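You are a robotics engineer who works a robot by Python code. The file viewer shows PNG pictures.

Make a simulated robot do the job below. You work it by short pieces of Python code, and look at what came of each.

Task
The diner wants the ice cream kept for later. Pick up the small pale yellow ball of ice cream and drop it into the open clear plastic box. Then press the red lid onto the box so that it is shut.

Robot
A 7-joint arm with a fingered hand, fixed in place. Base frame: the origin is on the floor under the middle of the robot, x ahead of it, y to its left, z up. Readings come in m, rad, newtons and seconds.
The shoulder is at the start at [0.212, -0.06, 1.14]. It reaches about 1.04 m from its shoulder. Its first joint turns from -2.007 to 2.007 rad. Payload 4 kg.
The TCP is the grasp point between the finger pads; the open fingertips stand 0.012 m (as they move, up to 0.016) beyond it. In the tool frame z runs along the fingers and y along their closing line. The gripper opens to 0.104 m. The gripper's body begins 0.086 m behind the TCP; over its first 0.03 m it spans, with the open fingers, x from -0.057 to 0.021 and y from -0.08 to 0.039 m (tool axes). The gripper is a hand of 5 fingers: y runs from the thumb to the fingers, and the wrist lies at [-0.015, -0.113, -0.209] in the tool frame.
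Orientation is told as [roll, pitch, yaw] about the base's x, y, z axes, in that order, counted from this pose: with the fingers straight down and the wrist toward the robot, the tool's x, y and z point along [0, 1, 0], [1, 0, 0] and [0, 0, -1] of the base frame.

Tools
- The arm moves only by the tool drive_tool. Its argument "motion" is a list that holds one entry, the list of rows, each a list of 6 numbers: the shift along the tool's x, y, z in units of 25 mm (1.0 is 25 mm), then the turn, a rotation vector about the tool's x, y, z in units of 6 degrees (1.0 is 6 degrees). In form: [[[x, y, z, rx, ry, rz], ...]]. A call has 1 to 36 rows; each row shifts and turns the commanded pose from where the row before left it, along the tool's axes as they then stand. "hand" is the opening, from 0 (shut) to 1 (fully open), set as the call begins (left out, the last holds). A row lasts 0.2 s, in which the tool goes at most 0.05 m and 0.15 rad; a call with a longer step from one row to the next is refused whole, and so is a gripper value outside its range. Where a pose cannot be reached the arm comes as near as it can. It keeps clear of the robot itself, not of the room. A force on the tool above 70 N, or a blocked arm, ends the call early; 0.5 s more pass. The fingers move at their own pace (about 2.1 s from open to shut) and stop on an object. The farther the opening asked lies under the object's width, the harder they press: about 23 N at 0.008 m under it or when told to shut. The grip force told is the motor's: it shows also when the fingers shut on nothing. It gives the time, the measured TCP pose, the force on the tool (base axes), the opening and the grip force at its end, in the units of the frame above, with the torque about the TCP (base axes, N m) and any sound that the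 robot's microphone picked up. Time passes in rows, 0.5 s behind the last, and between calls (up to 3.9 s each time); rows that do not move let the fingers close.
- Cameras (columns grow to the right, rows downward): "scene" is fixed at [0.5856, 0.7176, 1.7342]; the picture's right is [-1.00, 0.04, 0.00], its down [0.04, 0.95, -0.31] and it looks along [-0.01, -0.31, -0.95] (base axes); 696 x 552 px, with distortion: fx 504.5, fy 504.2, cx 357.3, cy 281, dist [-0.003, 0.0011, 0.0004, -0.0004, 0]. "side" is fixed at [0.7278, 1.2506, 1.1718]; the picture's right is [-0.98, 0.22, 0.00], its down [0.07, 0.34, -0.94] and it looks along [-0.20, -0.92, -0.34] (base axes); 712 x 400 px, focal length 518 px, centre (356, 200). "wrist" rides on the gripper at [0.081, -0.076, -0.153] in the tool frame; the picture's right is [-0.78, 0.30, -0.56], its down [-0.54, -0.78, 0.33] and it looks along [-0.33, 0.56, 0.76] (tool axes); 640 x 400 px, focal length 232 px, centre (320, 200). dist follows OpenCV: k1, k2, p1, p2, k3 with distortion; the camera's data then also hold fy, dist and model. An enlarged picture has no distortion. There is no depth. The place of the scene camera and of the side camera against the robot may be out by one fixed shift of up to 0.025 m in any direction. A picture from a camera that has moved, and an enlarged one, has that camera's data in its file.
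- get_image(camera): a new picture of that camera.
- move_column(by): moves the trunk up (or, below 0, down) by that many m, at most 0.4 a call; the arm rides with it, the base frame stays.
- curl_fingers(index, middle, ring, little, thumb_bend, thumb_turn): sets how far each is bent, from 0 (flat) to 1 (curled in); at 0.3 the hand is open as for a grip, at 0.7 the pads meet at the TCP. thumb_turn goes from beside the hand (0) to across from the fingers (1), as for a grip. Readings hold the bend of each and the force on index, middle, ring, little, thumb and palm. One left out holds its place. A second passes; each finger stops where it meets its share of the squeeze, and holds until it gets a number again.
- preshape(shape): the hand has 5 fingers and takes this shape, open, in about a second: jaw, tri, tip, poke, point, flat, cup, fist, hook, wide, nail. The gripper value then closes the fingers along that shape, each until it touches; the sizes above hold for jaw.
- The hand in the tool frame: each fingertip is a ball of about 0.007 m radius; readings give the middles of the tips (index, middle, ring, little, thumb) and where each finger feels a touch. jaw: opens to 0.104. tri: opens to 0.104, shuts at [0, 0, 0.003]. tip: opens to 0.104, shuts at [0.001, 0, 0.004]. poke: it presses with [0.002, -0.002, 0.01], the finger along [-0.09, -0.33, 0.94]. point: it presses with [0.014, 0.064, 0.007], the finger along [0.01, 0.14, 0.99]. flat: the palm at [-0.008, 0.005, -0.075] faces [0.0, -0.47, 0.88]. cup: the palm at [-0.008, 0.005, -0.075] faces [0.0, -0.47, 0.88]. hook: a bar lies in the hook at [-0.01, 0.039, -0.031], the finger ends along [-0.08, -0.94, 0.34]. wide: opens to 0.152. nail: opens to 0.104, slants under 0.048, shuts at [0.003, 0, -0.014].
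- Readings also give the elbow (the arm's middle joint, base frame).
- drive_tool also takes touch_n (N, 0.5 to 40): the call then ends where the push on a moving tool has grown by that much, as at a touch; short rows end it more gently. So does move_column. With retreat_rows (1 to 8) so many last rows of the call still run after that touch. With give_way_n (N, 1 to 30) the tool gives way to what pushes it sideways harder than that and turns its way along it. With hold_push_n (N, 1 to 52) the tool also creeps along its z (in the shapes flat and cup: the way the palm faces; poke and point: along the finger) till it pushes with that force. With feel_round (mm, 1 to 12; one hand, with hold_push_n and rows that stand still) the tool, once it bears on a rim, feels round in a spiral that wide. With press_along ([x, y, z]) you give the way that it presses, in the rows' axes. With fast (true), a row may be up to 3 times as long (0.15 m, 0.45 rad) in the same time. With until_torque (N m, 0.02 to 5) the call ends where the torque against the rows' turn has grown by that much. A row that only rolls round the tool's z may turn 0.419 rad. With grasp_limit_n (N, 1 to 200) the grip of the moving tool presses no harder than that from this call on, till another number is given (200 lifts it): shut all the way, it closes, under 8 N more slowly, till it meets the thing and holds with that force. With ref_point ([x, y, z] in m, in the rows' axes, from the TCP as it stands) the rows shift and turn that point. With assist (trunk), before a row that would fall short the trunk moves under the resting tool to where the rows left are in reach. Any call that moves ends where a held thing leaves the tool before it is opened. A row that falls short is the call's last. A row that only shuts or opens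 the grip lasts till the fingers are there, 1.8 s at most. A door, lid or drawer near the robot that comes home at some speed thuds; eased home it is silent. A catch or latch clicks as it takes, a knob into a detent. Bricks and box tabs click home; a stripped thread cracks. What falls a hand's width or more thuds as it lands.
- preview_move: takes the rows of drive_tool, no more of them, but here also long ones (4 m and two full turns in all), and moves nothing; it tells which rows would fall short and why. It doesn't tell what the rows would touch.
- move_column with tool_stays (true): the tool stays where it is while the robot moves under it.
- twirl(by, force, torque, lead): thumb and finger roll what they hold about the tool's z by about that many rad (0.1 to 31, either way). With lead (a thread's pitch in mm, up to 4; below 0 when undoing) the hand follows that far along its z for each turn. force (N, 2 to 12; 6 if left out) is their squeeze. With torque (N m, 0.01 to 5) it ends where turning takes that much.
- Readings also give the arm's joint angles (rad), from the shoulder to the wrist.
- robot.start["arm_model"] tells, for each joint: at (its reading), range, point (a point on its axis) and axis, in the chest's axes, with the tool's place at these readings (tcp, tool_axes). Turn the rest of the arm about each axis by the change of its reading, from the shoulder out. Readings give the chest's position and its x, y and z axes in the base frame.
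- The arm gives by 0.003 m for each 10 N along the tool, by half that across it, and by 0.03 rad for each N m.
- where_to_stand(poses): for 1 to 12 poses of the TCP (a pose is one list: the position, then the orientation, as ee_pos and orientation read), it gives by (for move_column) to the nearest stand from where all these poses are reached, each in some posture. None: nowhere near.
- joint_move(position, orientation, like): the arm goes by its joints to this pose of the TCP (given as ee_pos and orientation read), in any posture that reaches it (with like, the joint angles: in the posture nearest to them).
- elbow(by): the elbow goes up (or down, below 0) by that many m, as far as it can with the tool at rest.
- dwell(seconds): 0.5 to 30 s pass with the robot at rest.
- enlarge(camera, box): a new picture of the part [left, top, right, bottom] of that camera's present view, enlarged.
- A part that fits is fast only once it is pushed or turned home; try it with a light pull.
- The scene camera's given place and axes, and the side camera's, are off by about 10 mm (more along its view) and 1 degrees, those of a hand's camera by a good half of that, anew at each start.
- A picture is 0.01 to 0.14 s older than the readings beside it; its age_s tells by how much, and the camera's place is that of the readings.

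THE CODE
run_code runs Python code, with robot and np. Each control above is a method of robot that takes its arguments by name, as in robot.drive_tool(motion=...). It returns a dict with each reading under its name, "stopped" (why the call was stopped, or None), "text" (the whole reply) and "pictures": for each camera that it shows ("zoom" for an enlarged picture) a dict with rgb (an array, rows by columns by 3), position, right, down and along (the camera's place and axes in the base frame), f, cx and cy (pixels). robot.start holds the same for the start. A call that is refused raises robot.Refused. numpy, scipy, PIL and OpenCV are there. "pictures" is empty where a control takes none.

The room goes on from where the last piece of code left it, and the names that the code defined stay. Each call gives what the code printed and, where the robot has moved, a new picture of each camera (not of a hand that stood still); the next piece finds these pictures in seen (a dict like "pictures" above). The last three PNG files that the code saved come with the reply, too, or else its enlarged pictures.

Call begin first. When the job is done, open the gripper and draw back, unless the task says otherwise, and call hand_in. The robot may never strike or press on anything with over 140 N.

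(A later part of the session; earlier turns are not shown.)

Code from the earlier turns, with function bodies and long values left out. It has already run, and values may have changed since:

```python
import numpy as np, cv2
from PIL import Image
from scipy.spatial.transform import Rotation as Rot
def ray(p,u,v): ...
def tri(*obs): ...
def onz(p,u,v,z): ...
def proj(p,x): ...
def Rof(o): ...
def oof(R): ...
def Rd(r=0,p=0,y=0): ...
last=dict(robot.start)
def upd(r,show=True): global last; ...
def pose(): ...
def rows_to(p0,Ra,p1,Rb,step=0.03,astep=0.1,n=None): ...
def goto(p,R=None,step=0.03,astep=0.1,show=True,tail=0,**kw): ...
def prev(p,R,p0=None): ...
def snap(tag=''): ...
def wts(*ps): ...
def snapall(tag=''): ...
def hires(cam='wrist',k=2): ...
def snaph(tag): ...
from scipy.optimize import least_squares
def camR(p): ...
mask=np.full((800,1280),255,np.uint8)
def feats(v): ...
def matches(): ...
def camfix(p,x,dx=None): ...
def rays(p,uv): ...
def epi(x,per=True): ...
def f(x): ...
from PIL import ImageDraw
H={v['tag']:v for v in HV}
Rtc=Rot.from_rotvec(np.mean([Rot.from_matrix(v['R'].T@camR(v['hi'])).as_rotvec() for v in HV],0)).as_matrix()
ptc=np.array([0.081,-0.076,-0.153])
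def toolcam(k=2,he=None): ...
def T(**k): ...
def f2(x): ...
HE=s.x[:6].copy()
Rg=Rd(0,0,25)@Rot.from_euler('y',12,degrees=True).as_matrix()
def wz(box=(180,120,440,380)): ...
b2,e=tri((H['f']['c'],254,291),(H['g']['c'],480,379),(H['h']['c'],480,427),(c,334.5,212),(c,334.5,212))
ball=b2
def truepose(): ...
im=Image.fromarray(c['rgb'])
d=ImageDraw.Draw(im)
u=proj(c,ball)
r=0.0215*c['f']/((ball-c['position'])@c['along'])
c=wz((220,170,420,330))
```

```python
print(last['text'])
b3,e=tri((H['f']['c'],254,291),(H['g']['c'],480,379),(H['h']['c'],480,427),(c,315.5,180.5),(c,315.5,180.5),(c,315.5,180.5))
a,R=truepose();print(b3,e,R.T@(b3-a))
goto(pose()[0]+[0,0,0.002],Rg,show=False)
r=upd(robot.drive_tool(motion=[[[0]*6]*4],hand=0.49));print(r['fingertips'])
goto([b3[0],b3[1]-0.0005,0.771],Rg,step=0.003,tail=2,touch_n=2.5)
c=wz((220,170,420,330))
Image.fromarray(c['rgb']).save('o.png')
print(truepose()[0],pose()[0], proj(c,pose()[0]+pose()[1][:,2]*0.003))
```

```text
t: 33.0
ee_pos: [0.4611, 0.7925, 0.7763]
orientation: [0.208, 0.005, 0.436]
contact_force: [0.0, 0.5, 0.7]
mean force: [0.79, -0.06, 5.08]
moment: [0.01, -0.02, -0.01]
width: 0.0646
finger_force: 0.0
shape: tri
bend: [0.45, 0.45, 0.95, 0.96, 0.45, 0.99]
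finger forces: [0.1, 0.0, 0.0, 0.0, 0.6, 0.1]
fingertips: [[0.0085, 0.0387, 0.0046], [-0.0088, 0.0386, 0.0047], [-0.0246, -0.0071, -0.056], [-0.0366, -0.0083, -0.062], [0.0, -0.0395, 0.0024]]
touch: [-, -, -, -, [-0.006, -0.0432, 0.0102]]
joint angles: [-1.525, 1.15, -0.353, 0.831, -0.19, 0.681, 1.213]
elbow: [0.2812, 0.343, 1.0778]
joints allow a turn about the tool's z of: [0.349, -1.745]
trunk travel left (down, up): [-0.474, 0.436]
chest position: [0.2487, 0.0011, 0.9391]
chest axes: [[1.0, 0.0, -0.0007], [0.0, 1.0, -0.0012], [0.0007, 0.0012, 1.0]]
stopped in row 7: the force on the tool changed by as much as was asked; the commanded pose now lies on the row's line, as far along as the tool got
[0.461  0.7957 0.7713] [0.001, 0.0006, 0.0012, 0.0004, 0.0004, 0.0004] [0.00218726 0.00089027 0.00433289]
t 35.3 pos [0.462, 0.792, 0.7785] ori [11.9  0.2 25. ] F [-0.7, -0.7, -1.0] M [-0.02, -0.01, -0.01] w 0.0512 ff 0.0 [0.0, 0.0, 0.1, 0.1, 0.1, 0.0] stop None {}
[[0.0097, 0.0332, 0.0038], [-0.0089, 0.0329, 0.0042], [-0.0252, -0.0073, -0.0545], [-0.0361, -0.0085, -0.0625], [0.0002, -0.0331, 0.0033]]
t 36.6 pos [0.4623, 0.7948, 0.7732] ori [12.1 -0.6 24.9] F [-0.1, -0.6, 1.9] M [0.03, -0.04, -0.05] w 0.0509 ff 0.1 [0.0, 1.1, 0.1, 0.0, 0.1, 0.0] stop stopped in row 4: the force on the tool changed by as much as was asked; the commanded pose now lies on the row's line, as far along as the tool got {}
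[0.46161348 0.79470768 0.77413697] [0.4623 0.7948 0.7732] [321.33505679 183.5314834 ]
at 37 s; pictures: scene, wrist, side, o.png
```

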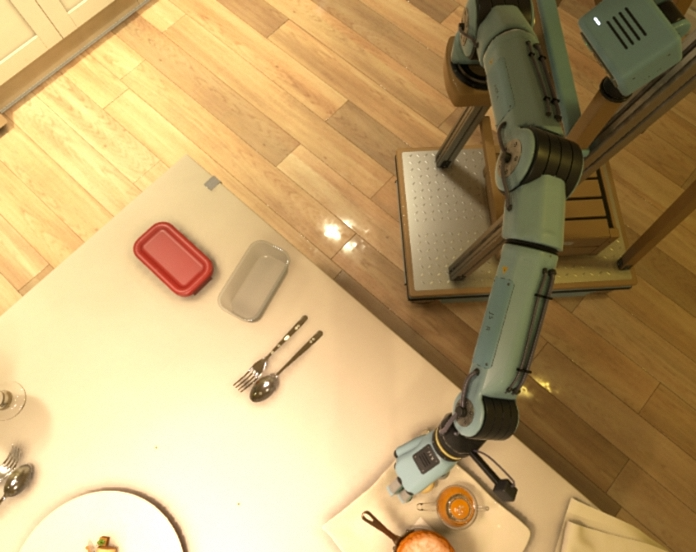

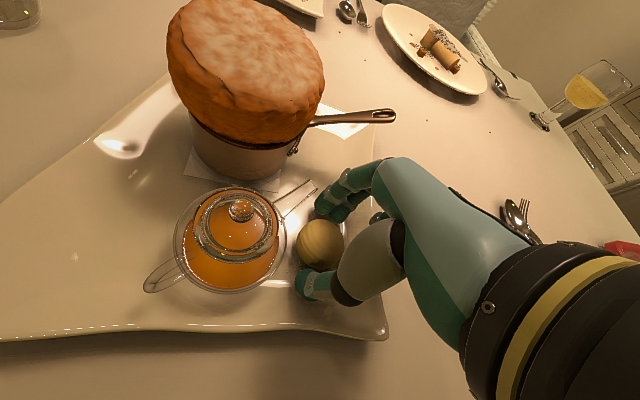

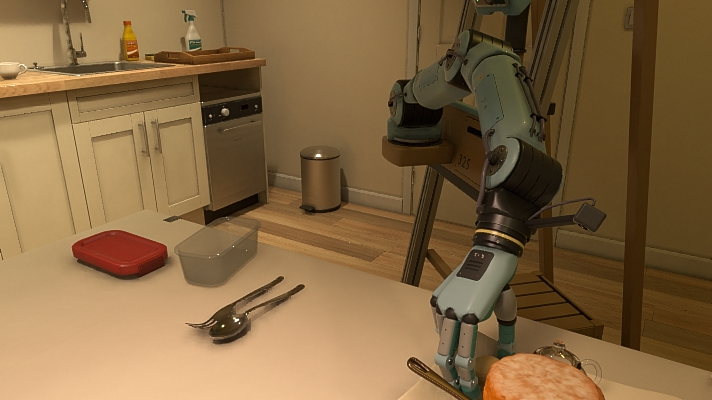

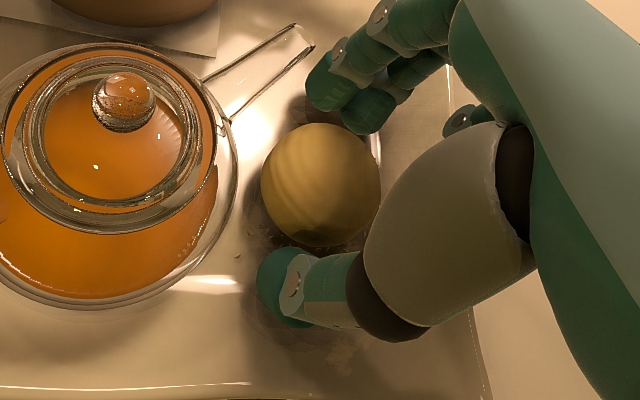

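```python
print(last['touch'])
r=upd(robot.drive_tool(motion=[[[0]*6]*8],hand=0.0,grasp_limit_n=5));print(r['fingertips'],r.get('touch'))
c=wz((220,170,420,330))
Image.fromarray(c['rgb']).save('o.png')
```

```text
[None, [-0.0128, 0.0317, 0.0123], None, None, None]
t 39.5 pos [0.463, 0.7934, 0.7748] ori [12.2 -0.4 24.9] F [-0.9, 0.4, 3.0] M [-0.02, 0.03, 0.03] w 0.0168 ff 5.2 [0.1, 2.1, 0.0, 0.0, 0.0, 0.0] stop None {}
[[0.0089, 0.0122, 0.0043], [-0.0092, 0.0094, 0.0037], [-0.0251, -0.0075, -0.0595], [-0.0359, -0.0084, -0.0669], [0.0001, -0.024, 0.0027]] [None, [-0.0128, 0.0072, 0.0116], None, None, None]
at 40 s; pictures: scene, wrist, side, o.png
```

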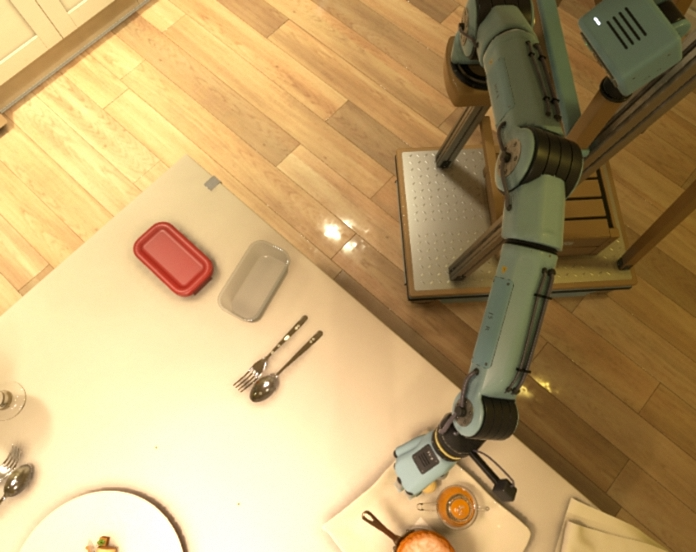

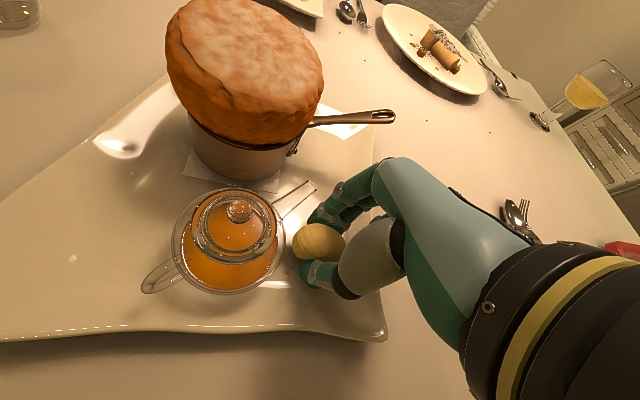

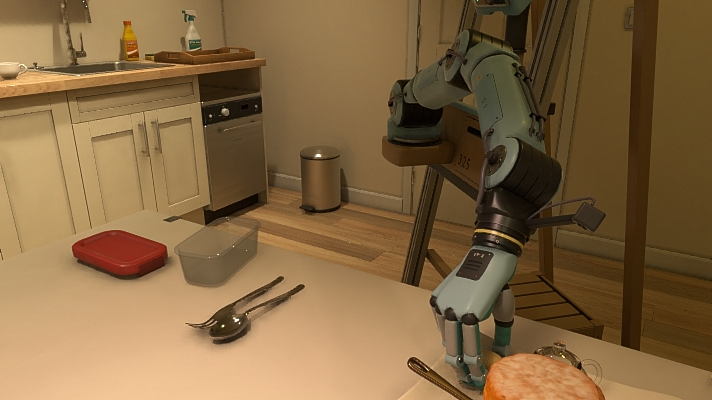

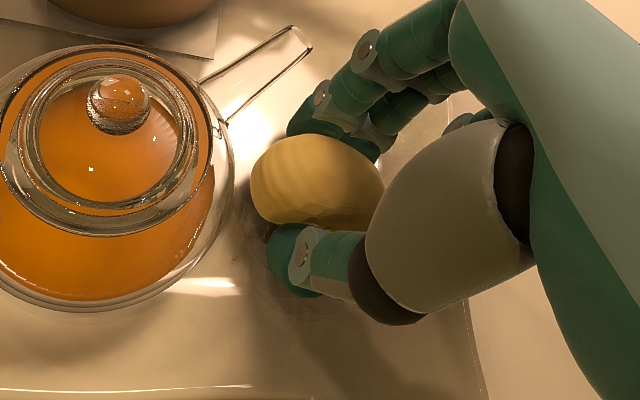

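```python
print(last['text'])
r=upd(robot.drive_tool(motion=[[[0,0,-0.03,0,0,0]]+[[0]*6]*5],hand=0.30));print(r['fingertips'],r.get('touch'))
c=wz((220,170,420,330))
Image.fromarray(c['rgb']).save('o.png')
Image.fromarray(robot.enlarge(camera='scene',box=[380,440,500,530])['pictures']['zoom']['rgb']).save('o2.png')
```

```text
t: 39.5
ee_pos: [0.463, 0.7934, 0.7748]
orientation: [0.213, -0.007, 0.435]
contact_force: [-0.9, 0.4, 3.0]
mean force: [0.56, 0.25, 2.6]
moment: [-0.02, 0.03, 0.03]
width: 0.0168
finger_force: 5.2
shape: tri
bend: [0.66, 0.68, 0.98, 0.99, 0.58, 1.0]
finger forces: [0.1, 2.1, 0.0, 0.0, 0.0, 0.0]
fingertips: [[0.0089, 0.0122, 0.0043], [-0.0092, 0.0094, 0.0037], [-0.0251, -0.0075, -0.0595], [-0.0359, -0.0084, -0.0669], [0.0001, -0.024, 0.0027]]
touch: [-, [-0.0128, 0.0072, 0.0116], -, -, -]
joint angles: [-1.531, 1.155, -0.363, 0.827, -0.194, 0.672, 1.223]
elbow: [0.2817, 0.3418, 1.0754]
joints allow a turn about the tool's z of: [0.349, -1.745]
trunk travel left (down, up): [-0.474, 0.436]
chest position: [0.2486, 0.001, 0.9392]
chest axes: [[1.0, 0.0, -0.0007], [0.0, 1.0, -0.0011], [0.0007, 0.0011, 1.0]]
t 42.9 pos [0.4629, 0.7954, 0.7741] ori [12.2 -0.4 24.9] F [-0.3, 1.1, -0.2] M [0.0, -0.04, 0.0] w 0.0323 ff 0.1 [0.0, 0.0, 0.1, 0.0, 0.0, 0.0] stop None {}
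[[0.0095, 0.0232, 0.0043], [-0.0085, 0.0228, 0.0029], [-0.0245, -0.0069, -0.0554], [-0.0367, -0.0074, -0.0625], [-0.0001, -0.0233, 0.0031]] None
at 43 s; pictures: scene, wrist, side, o.png, o2.png
```

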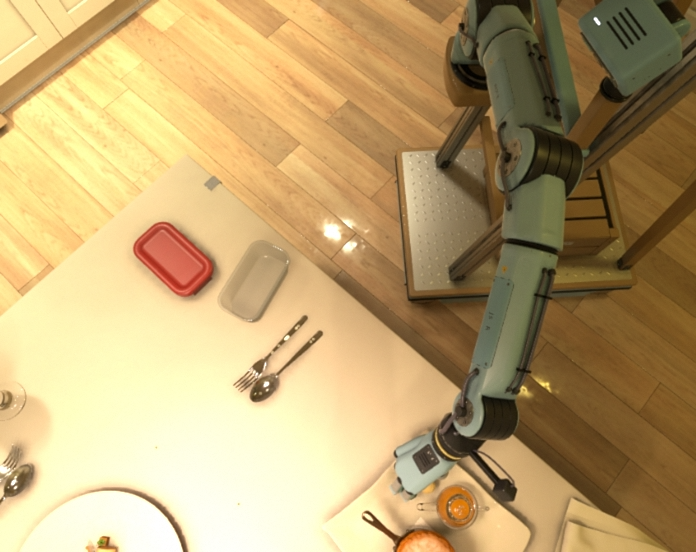

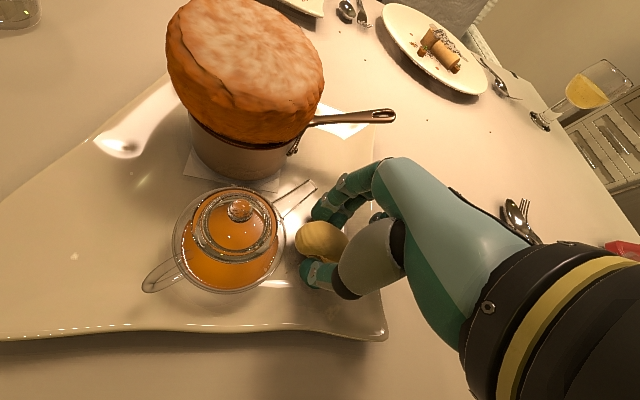

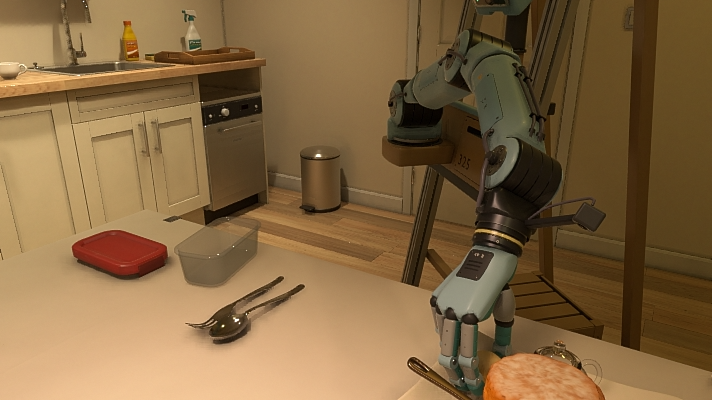

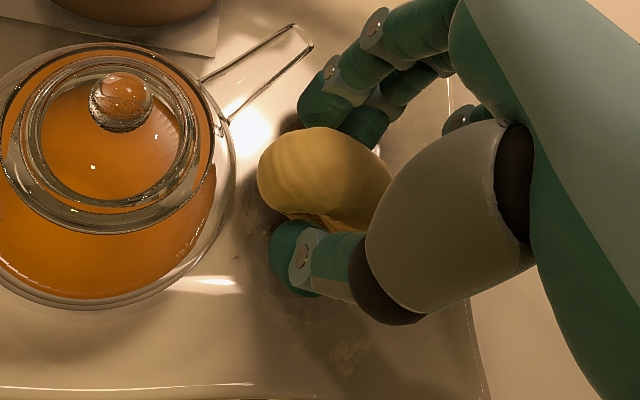

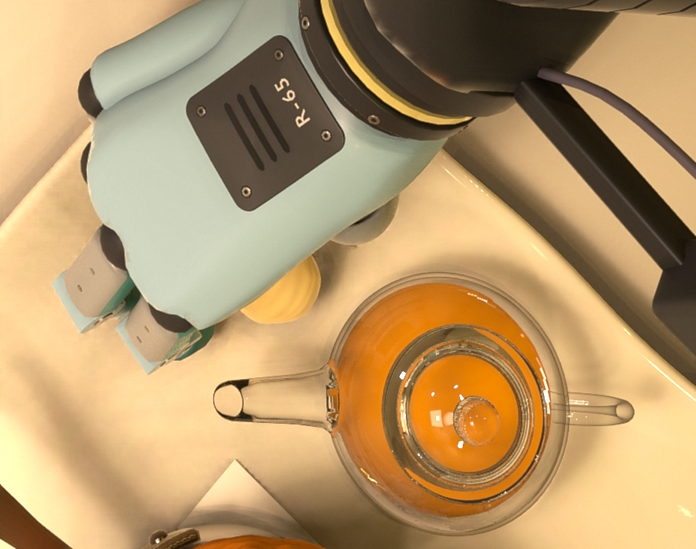

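```python
for h in (0.25,0.21):
    r=upd(robot.drive_tool(motion=[[[0]*6]*4],hand=h,grasp_limit_n=2));print(r['fingertips'],r.get('touch'))
c=wz((250,190,390,300))
Image.fromarray(c['rgb']).save('o.png')
```

```text
t 44.3 pos [0.4629, 0.7953, 0.774] ori [12.2 -0.4 24.9] F [0.1, 0.3, -0.4] M [-0.02, -0.02, 0.02] w 0.0261 ff 0.2 [0.0, 0.1, 0.1, 0.0, 0.1, 0.0] stop None {}
[[0.0095, 0.0203, 0.0045], [-0.0081, 0.0203, 0.0041], [-0.0245, -0.0069, -0.0554], [-0.0367, -0.0074, -0.0625], [-0.0002, -0.0212, 0.0034]] None
t 45.5 pos [0.463, 0.7954, 0.7741] ori [12.2 -0.4 24.9] F [-0.1, 0.3, 0.5] M [-0.02, -0.03, 0.01] w 0.022 ff 0.0 [0.1, 0.0, 0.1, 0.0, 0.0, 0.1] stop None {}
[[0.0092, 0.0177, 0.004], [-0.0085, 0.0183, 0.0042], [-0.0245, -0.0069, -0.0554], [-0.0367, -0.0074, -0.0625], [0.0, -0.0195, 0.0029]] None
at 46 s; pictures: scene, wrist, side, o.png
```

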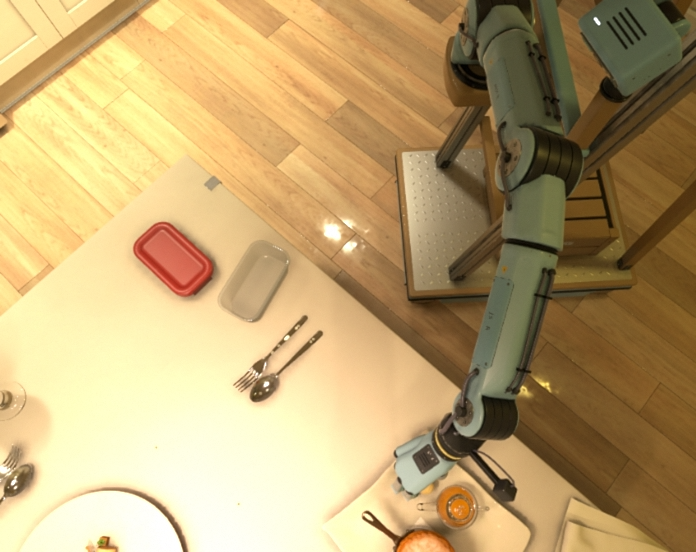

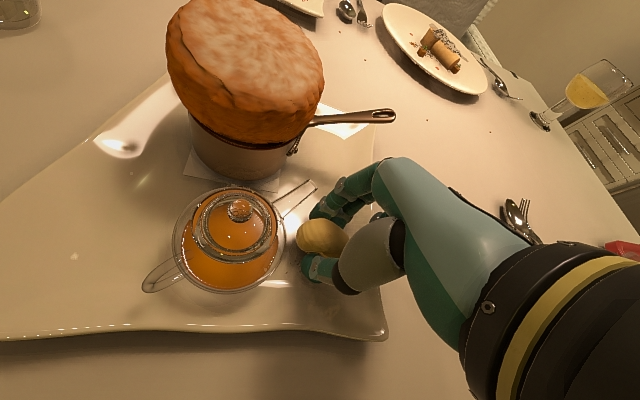

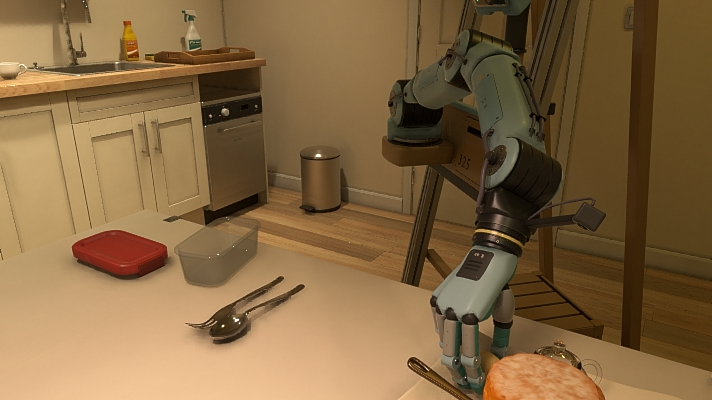

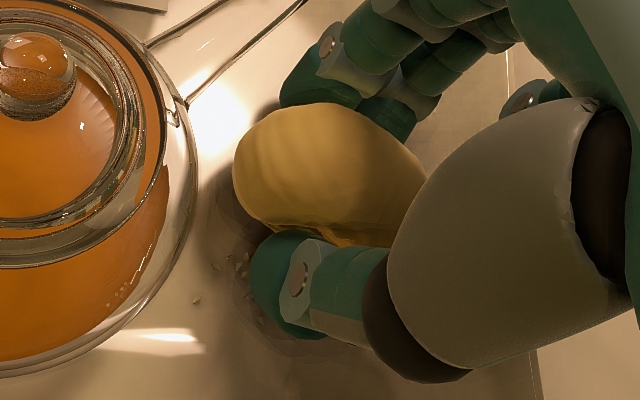

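```python
r=upd(robot.drive_tool(motion=[[[0]*6]*5],hand=0.16,grasp_limit_n=2));print(r['fingertips'],r.get('touch'))
c=wz((250,190,390,300))
Image.fromarray(c['rgb']).save('o.png')
goto(pose()[0]+[0.001,-0.002,0.012],None,step=0.003,tail=2)
c=wz((250,190,390,300))
Image.fromarray(c['rgb']).save('o2.png')
```

```text
t 51.5 pos [0.4629, 0.7953, 0.7742] ori [12.2 -0.4 24.9] F [0.5, -0.3, -0.2] M [-0.02, -0.02, 0.02] w 0.0176 ff 1.8 [0.1, 0.0, 0.1, 0.0, 0.1, 0.1] stop None {}
[[0.0083, 0.0155, 0.0047], [-0.0079, 0.0155, 0.0046], [-0.0248, -0.0066, -0.0592], [-0.0361, -0.0077, -0.0649], [-0.0009, -0.0165, 0.003]] None
t 53.2 pos [0.4634, 0.7935, 0.7856] ori [12.2 -0.4 24.9] F [-0.1, -0.5, 0.4] M [0.03, 0.0, -0.02] w 0.0175 ff 1.8 [0.1, 0.0, 0.0, 0.0, 0.0, 0.1] stop None {}
at 53 s; pictures: scene, wrist, side, o.png, o2.png
```

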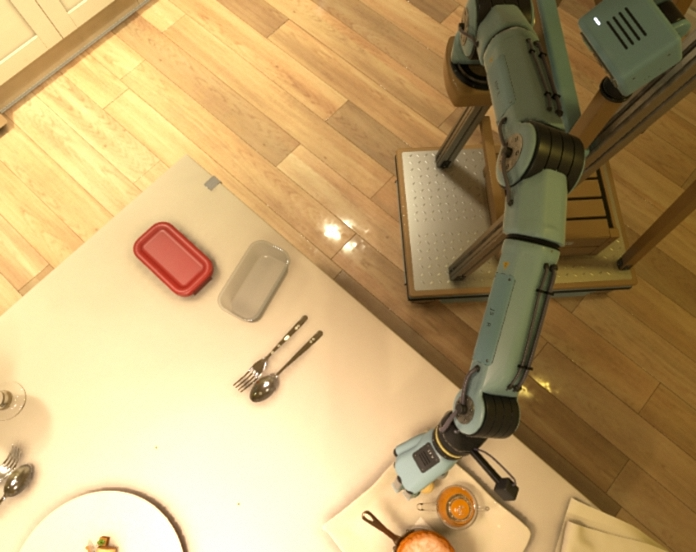

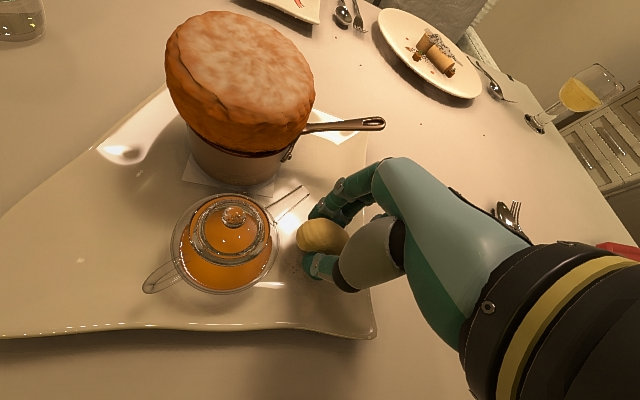

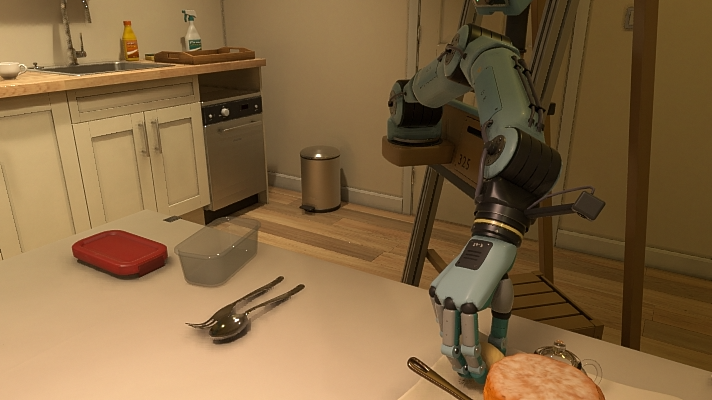

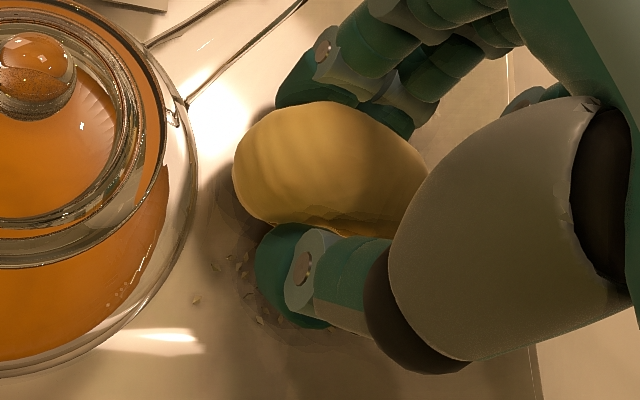

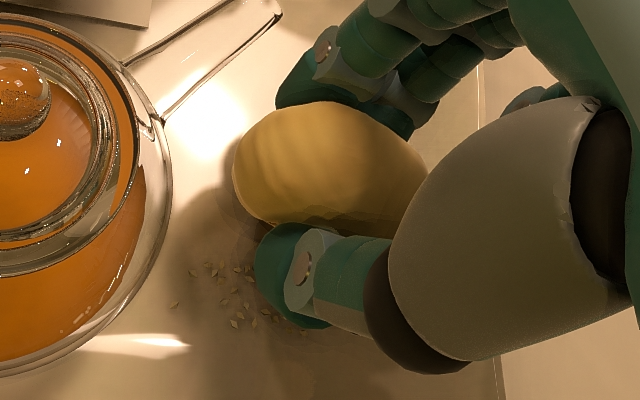

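```python
goto(pose()[0]-Rg[:,2]*0.085,None,step=0.01,tail=1)
def rr_sd(xy,P):
    cx,cy,th,a,b,r=P[:6]
    q=(xy-[cx,cy])@np.array([[np.cos(th),-np.sin(th)],[np.sin(th),np.cos(th)]])
    q=abs(q)-[a-r,b-r]
    return np.linalg.norm(np.maximum(q,0),axis=1)+np.minimum(q.max(1),0)-r
def rr_pts(P,z,n=10,m=10):
    cx,cy,th,a,b,r=P[:6];L=[]
    cs=[(1,1),(-1,1),(-1,-1),(1,-1)]
    for k,(sx,sy) in enumerate(cs):
        t=np.linspace(0,np.pi/2,n)+k*np.pi/2
        arc=np.c_[sx*(a-r)+r*np.cos(t),sy*(b-r)+r*np.sin(t)];L.append(arc)
        sx2,sy2=cs[(k+1)%4];t2=(k+1)*np.pi/2
        nx=np.array([sx2*(a-r)+r*np.cos(t2),sy2*(b-r)+r*np.sin(t2)])
        L.append(np.linspace(arc[-1],nx,m+2)[1:-1])
    q=np.vstack(L)@np.array([[np.cos(th),np.sin(th)],[-np.sin(th),np.cos(th)]])+[cx,cy]
    return np.c_[q,np.full(len(q),z)]
def bp(c,uv,z):
    d=rays(c,np.array(uv,float));return c['position']+d*((z-c['position'][2])/d[:,2])[:,None]
rim={'b':[(20,578),(25,548),(110,420),(205,285),(228,268),(258,264),(290,270),(385,307),(408,328),(413,355),(375,465),(333,575),(310,612),(275,633),(235,639),(150,635),(80,630),(40,615)],
'd':[(321,565),(326,538),(360,490),(395,447),(418,433),(445,432),(470,442),(550,487),(622,528),(638,548),(590,692),(565,692),(450,648),(345,605),(328,590)],
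'c':[(137,730),(142,700),(165,660),(205,630),(290,596),(335,576),(370,573),(398,585),(415,610),(450,705),(482,797),(147,797)],
'a':[(86,408),(100,372),(140,354),(250,326),(295,333),(325,360),(380,450),(432,540),(430,575),(390,610),(300,662),(255,668),(220,640),(150,520)]}
def fb(P): return np.concatenate([rr_sd(bp(H[t]['c'],uv,P[6])[:,:2],P) for t,uv in rim.items()])
sb=least_squares(fb,[0.79,0.38,1.05,0.078,0.047,0.02,0.80],loss='soft_l1',f_scale=0.001);BOX=sb.x
print(BOX.round(4),np.degrees(BOX[2]),fb(BOX).std())
def over(c,curves,name,pad=40,scale=None):
    im=Image.fromarray(c['rgb']);U=[proj(c,k) for k in curves];A=np.vstack(U)
    l,t=np.maximum(A.min(0)-pad,0).astype(int);r,b=np.minimum(A.max(0)+pad,im.size).astype(int)
    sc=scale or 900/max(r-l,b-t)
    im=im.crop((l,t,r,b)).resize((int((r-l)*sc),int((b-t)*sc)),Image.LANCZOS);d=ImageDraw.Draw(im)
    for u,col in zip(U,['cyan','lime','blue','white','magenta']*3):
        for x,y in (u-[l,t])*sc: d.ellipse([x-1.2,y-1.2,x+1.2,y+1.2],fill=col)
    if name: im.save(name)
    return im
over(H['a']['c'],[rr_pts(BOX,BOX[6])],'o.png');over(H['e']['c'],[rr_pts(BOX,BOX[6])],'o2.png')
Image.fromarray(robot.enlarge(camera='side',box=[420,270,560,360])['pictures']['zoom']['rgb']).save('o3.png')
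```

```text
t 55.5 pos [0.4718, 0.7766, 0.8692] ori [12.2 -0.4 24.9] F [-0.4, 0.5, 0.3] M [-0.03, -0.01, 0.01] w 0.0175 ff 2.0 [0.0, 0.0, 0.1, 0.0, 0.1, 0.0] stop None {}
[0.7616 0.4078 1.035  0.0813 0.0455 0.0263 0.8034] 59.3000441501941 0.0009428387794358971
at 55 s; pictures: scene, wrist, side, o.png, o2.png, o3.png
```

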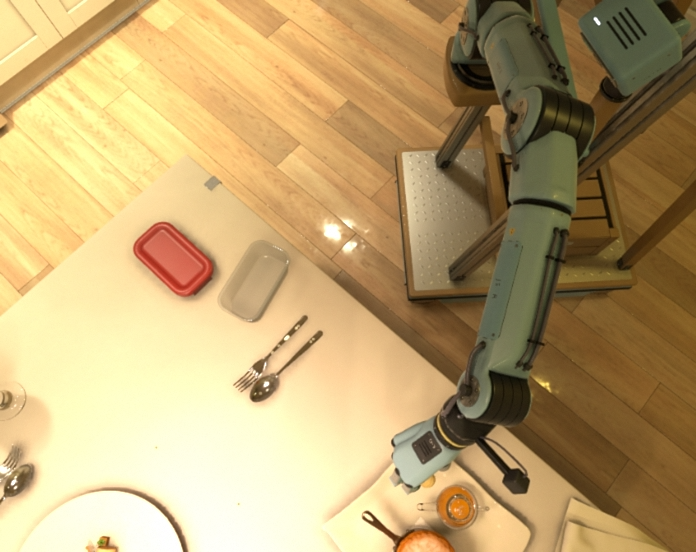

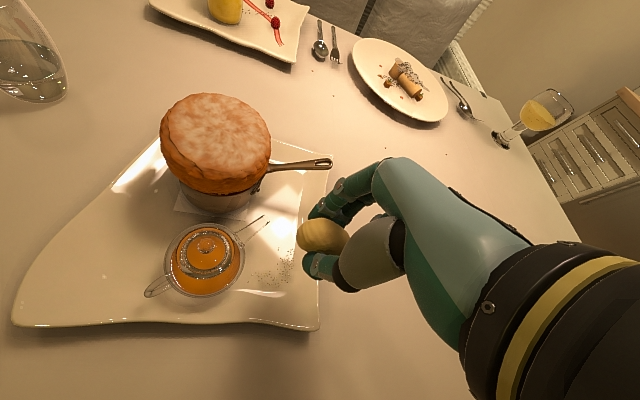

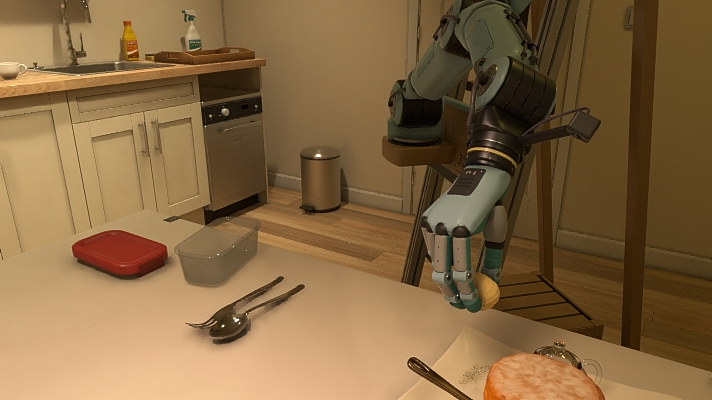

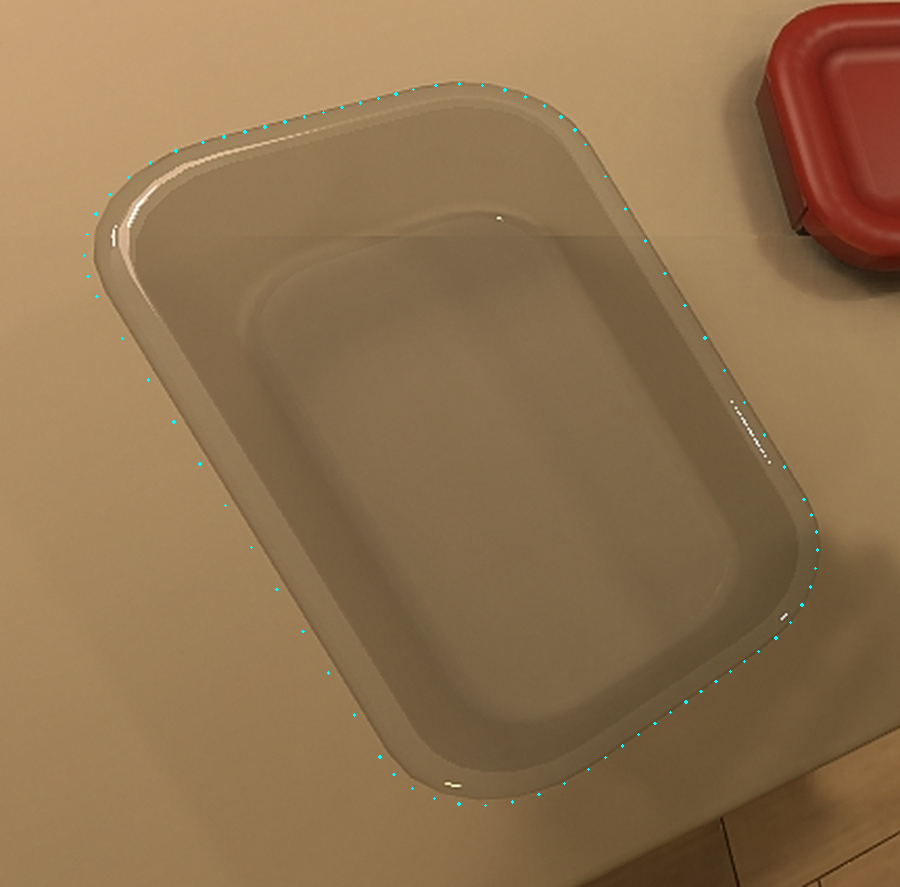

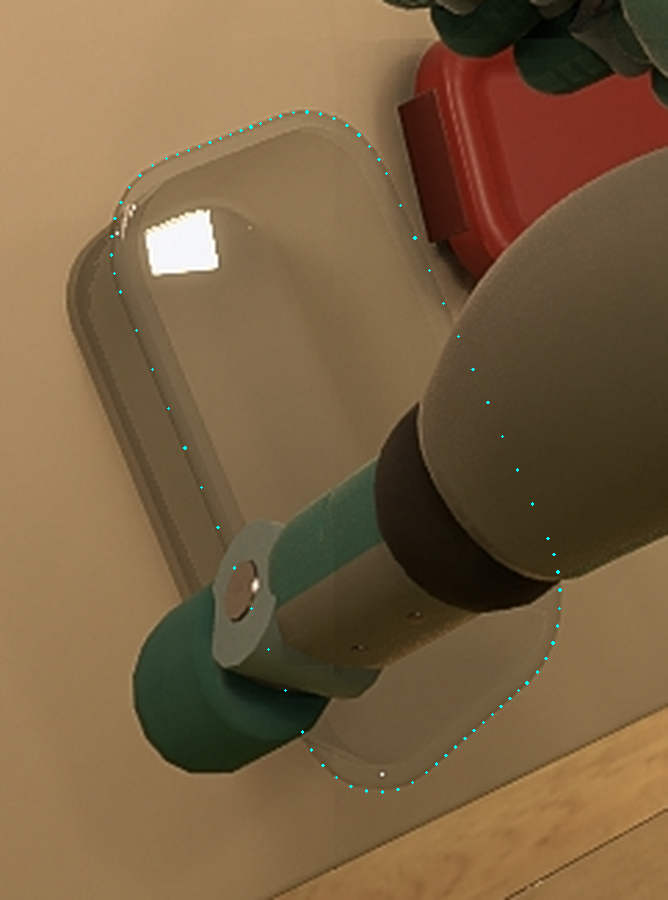

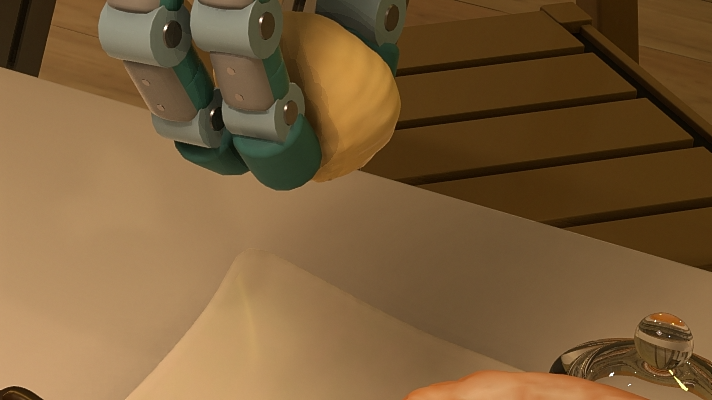

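```python
Rb=Rd(0,0,59)
pb=np.array([BOX[0],BOX[1],0])+Rb[:,0]*0.004
goto([0.56,0.68,0.87],Rd(6,0,35),step=0.02,astep=0.05)
goto(pb+[0,0,0.86],Rb,step=0.02,astep=0.05,tail=2)
Image.fromarray(robot.enlarge(camera='side',box=[130,130,330,300])['pictures']['zoom']['rgb']).save('o3.png')
```

```text
t 57.3 pos [0.5585, 0.6802, 0.8707] ori [ 6.1  0.  34.7] F [0.0, -0.2, -1.5] M [0.01, 0.01, 0.03] w 0.0175 ff 2.0 [0.0, 0.0, 0.0, 0.0, 0.0, 0.0] stop None {}
t 62.0 pos [0.7593, 0.4131, 0.8598] ori [ 0.2 -0.1 59.4] F [0.0, -0.2, 0.2] M [0.01, 0.0, 0.05] w 0.0175 ff 2.0 [0.1, 0.0, 0.0, 0.0, 0.1, 0.0] stop None {}
at 62 s; pictures: scene, wrist, side, o3.png
```

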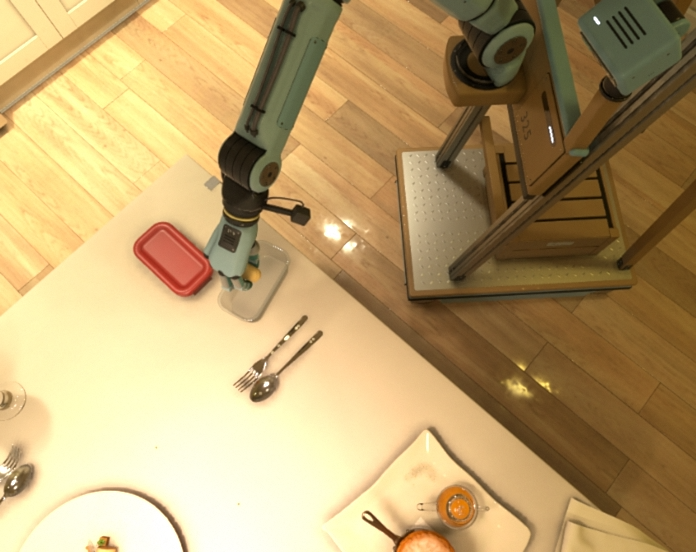

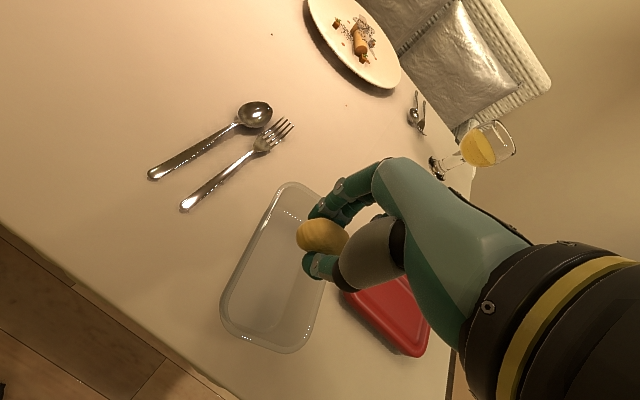

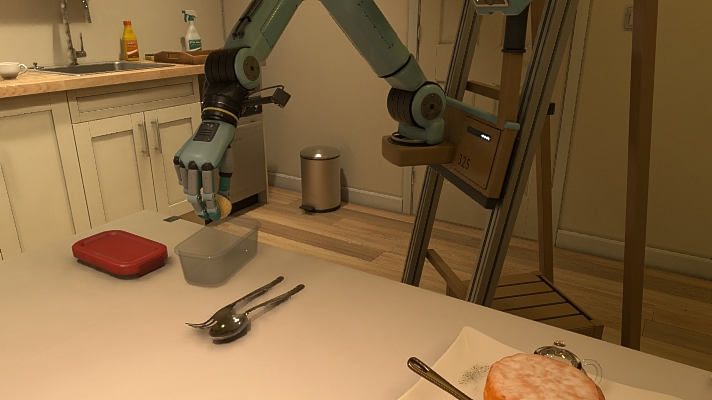

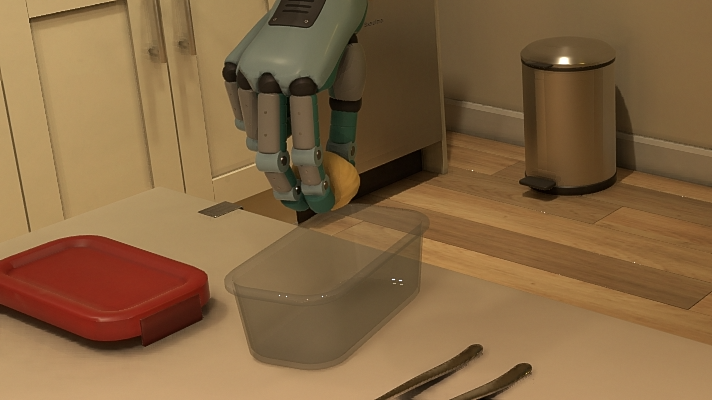

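```python
goto(pb+[0,0,0.777],Rb,step=0.008,tail=2,touch_n=2.5)
print(last.get('touch'))
Image.fromarray(robot.enlarge(camera='side',box=[140,170,300,300])['pictures']['zoom']['rgb']).save('o3.png')
```

```text
t 65.8 pos [0.7595, 0.4089, 0.779] ori [-0.3  0.2 58.8] F [0.2, -0.9, -1.0] M [0.04, 0.02, -0.01] w 0.0175 ff 2.4 [0.0, 0.0, 0.1, 0.0, 0.1, 0.0] stop None {}
None
at 66 s; pictures: scene, wrist, side, o3.png
```

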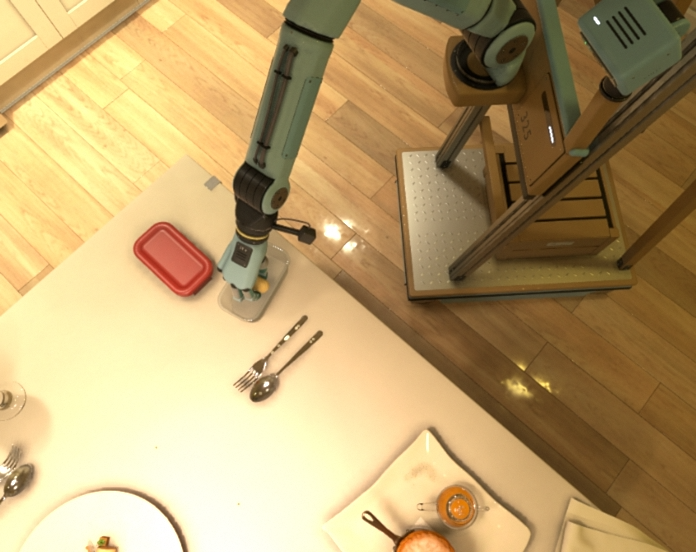

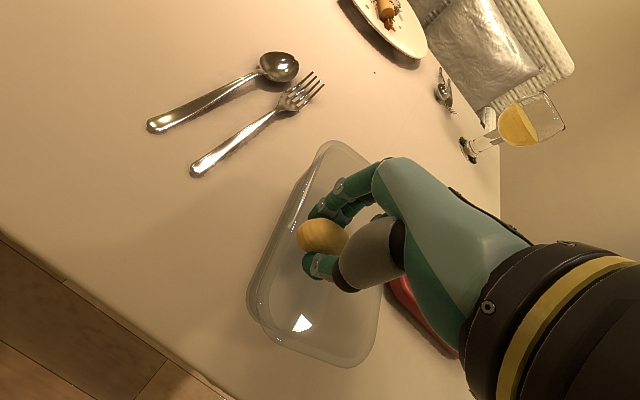

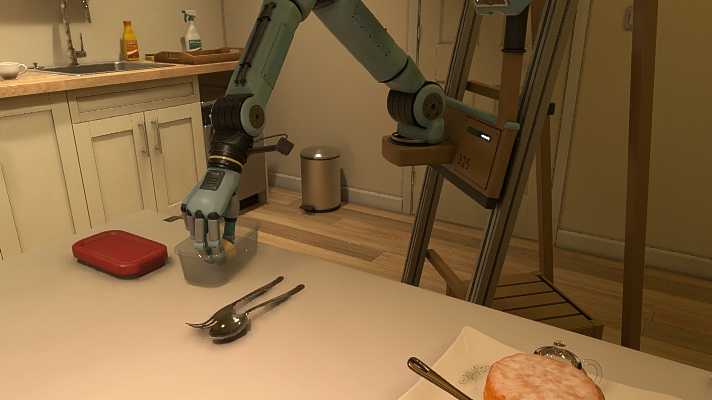

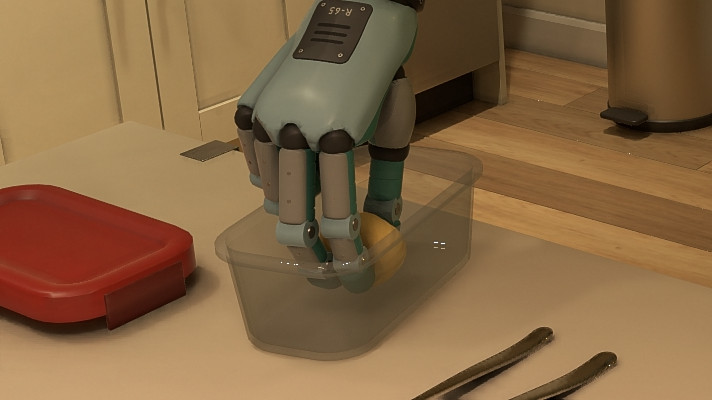

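```python
goto(pb+[0,0,0.771],Rb,step=0.003,tail=2,touch_n=2.5)
r=upd(robot.drive_tool(motion=[[[0]*6]*8],hand=0.62))
Image.fromarray(robot.enlarge(camera='side',box=[140,170,300,300])['pictures']['zoom']['rgb']).save('o2.png')
goto(pose()[0]+[0,0,0.09],Rb,step=0.01,tail=2)
Image.fromarray(robot.enlarge(camera='side',box=[140,170,300,300])['pictures']['zoom']['rgb']).save('o3.png')
```

```text
t 67.2 pos [0.7582, 0.4076, 0.7728] ori [-0.4  0.  59. ] F [0.0, 0.5, 0.8] M [-0.03, -0.05, 0.05] w 0.0175 ff 2.0 [0.0, 0.0, 0.1, 1.7, 0.0, 0.1] stop stopped in row 4: the force on the tool changed by as much as was asked; the commanded pose now lies on the row's line, as far along as the tool got {}
t 69.6 pos [0.7584, 0.408, 0.773] ori [-0.4  0.  59. ] F [0.7, -0.5, 2.8] M [-0.03, -0.09, -0.01] w 0.0658 ff 0.1 [0.1, 0.0, 0.0, 2.1, 0.1, 0.0] stop None {}
t 72.0 pos [0.7582, 0.4093, 0.8626] ori [-0.2  0.1 58.9] F [0.7, 0.3, 0.3] M [-0.01, 0.01, 0.01] w 0.0658 ff 0.1 [0.1, 0.0, 0.1, 0.0, 0.1, 0.1] stop None {}
at 72 s; pictures: scene, wrist, side, o2.png, o3.png
```

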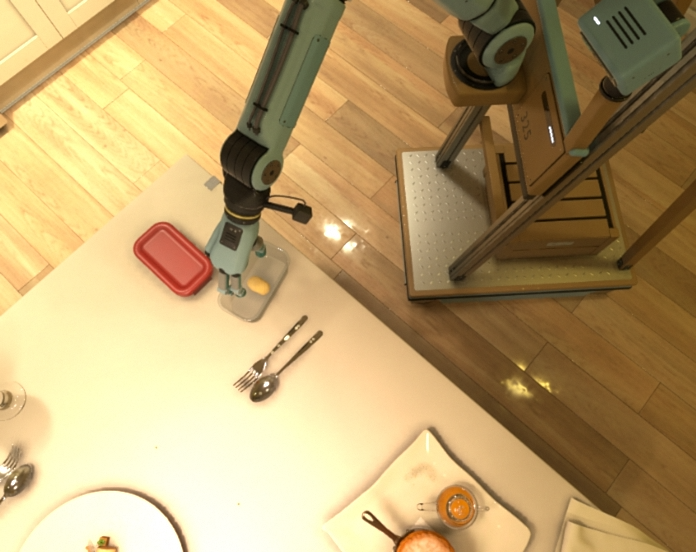

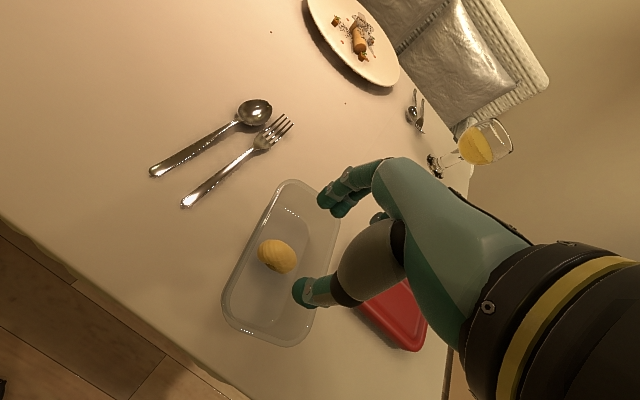

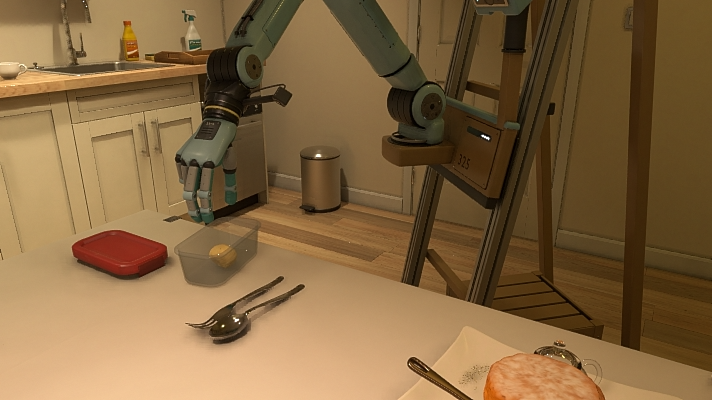

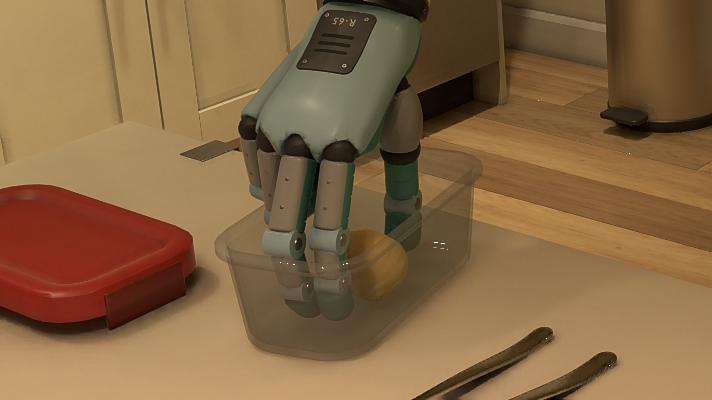

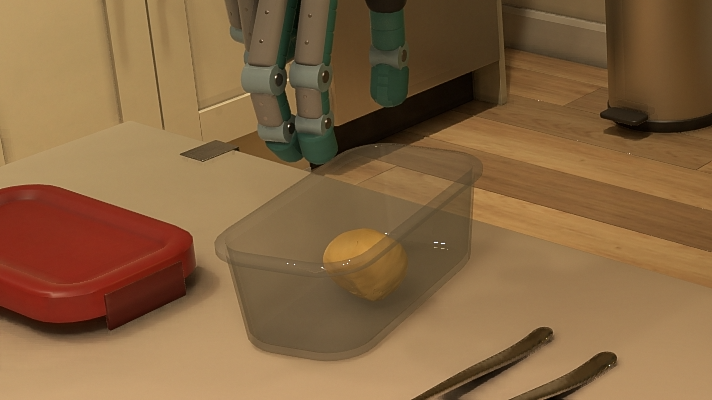

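```python
def redmask(rgb):
    x=rgb.astype(float);r,g,b=x[...,0],x[...,1],x[...,2]
    return (r-g)/(r+g+10)
def lid_contour(c,center,rad=0.13,hm=None,thr=0.27):
    m=(redmask(c['rgb'])>thr).astype(np.uint8)
    roi=np.zeros_like(m);t=np.linspace(0,2*np.pi,40)
    cv2.fillPoly(roi,[proj(c,np.c_[center[0]+rad*np.cos(t),center[1]+rad*np.sin(t),np.full(40,center[2])]).astype(np.int32)],1)
    m&=roi
    m=cv2.morphologyEx(m,cv2.MORPH_OPEN,np.ones((3,3),np.uint8))
    cs,_=cv2.findContours(m,cv2.RETR_EXTERNAL,cv2.CHAIN_APPROX_NONE)
    k=max(cs,key=cv2.contourArea)[:,0]
    ok=(k[:,0]>2)&(k[:,1]>2)&(k[:,0]<m.shape[1]-3)&(k[:,1]<m.shape[0]-3)
    if hm is not None: ok&=hm[k[:,1],k[:,0]]>0
    return k[ok]+0.5
lc={t:lid_contour(H[t]['c'],[0.93,0.36,0.76],hm=mask) for t in 'abcdef'}
def hull_sd(c,pts3,uv):
    h=cv2.convexHull(proj(c,pts3).astype(np.float32))[:,0].astype(float)
    e=np.roll(h,-1,0)-h;n=np.c_[e[:,1],-e[:,0]];L=np.linalg.norm(n,axis=1);k=L>1e-6;n=n[k]/L[k,None];h=h[k]
    if ((h.mean(0)-h)*n).sum(1).mean()>0:n=-n
    return (uv@n.T-(h*n).sum(1)).max(1)
def lidpts(P):
    cx,cy,th,a,b,r,z0,z1=P[:8]
    return np.vstack([rr_pts([cx,cy,th,a,b,r],z0,8,0),rr_pts([cx,cy,th,a,b,r],z1-0.003,8,0),rr_pts([cx,cy,th,a-0.003,b-0.003,r-0.003],z1,8,0)])
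def fl(P): return np.concatenate([hull_sd(H[t]['c'],lidpts(P),lc[t][::3])+0.5 for t in lc])
sl=least_squares(fl,[0.93,0.36,np.radians(135),0.083,0.048,0.025,0.75,0.768],loss='cauchy',f_scale=1,x_scale=0.001,diff_step=1e-4);LID=sl.x
print(LID.round(4),np.degrees(LID[2]),np.median(abs(fl(LID))))
ims=[over(H[t]['c'],[rr_pts(LID,LID[6]),rr_pts(LID,LID[7]-0.003),bp(H[t]['c'],lc[t][::8],0.76)],None,scale=2.5,pad=20) for t in 'abcd']
W=Image.new('RGB',(1400,1300))
for i,im in enumerate(ims): W.paste(im,((i%2)*700,(i//2)*650))
W.save('o.png')
```

```text
[0.9372 0.338  2.3539 0.0843 0.0483 0.0295 0.7529 0.772 ] 134.86807853258284 0.7979045677732302
at 72 s; pictures: o.png
```

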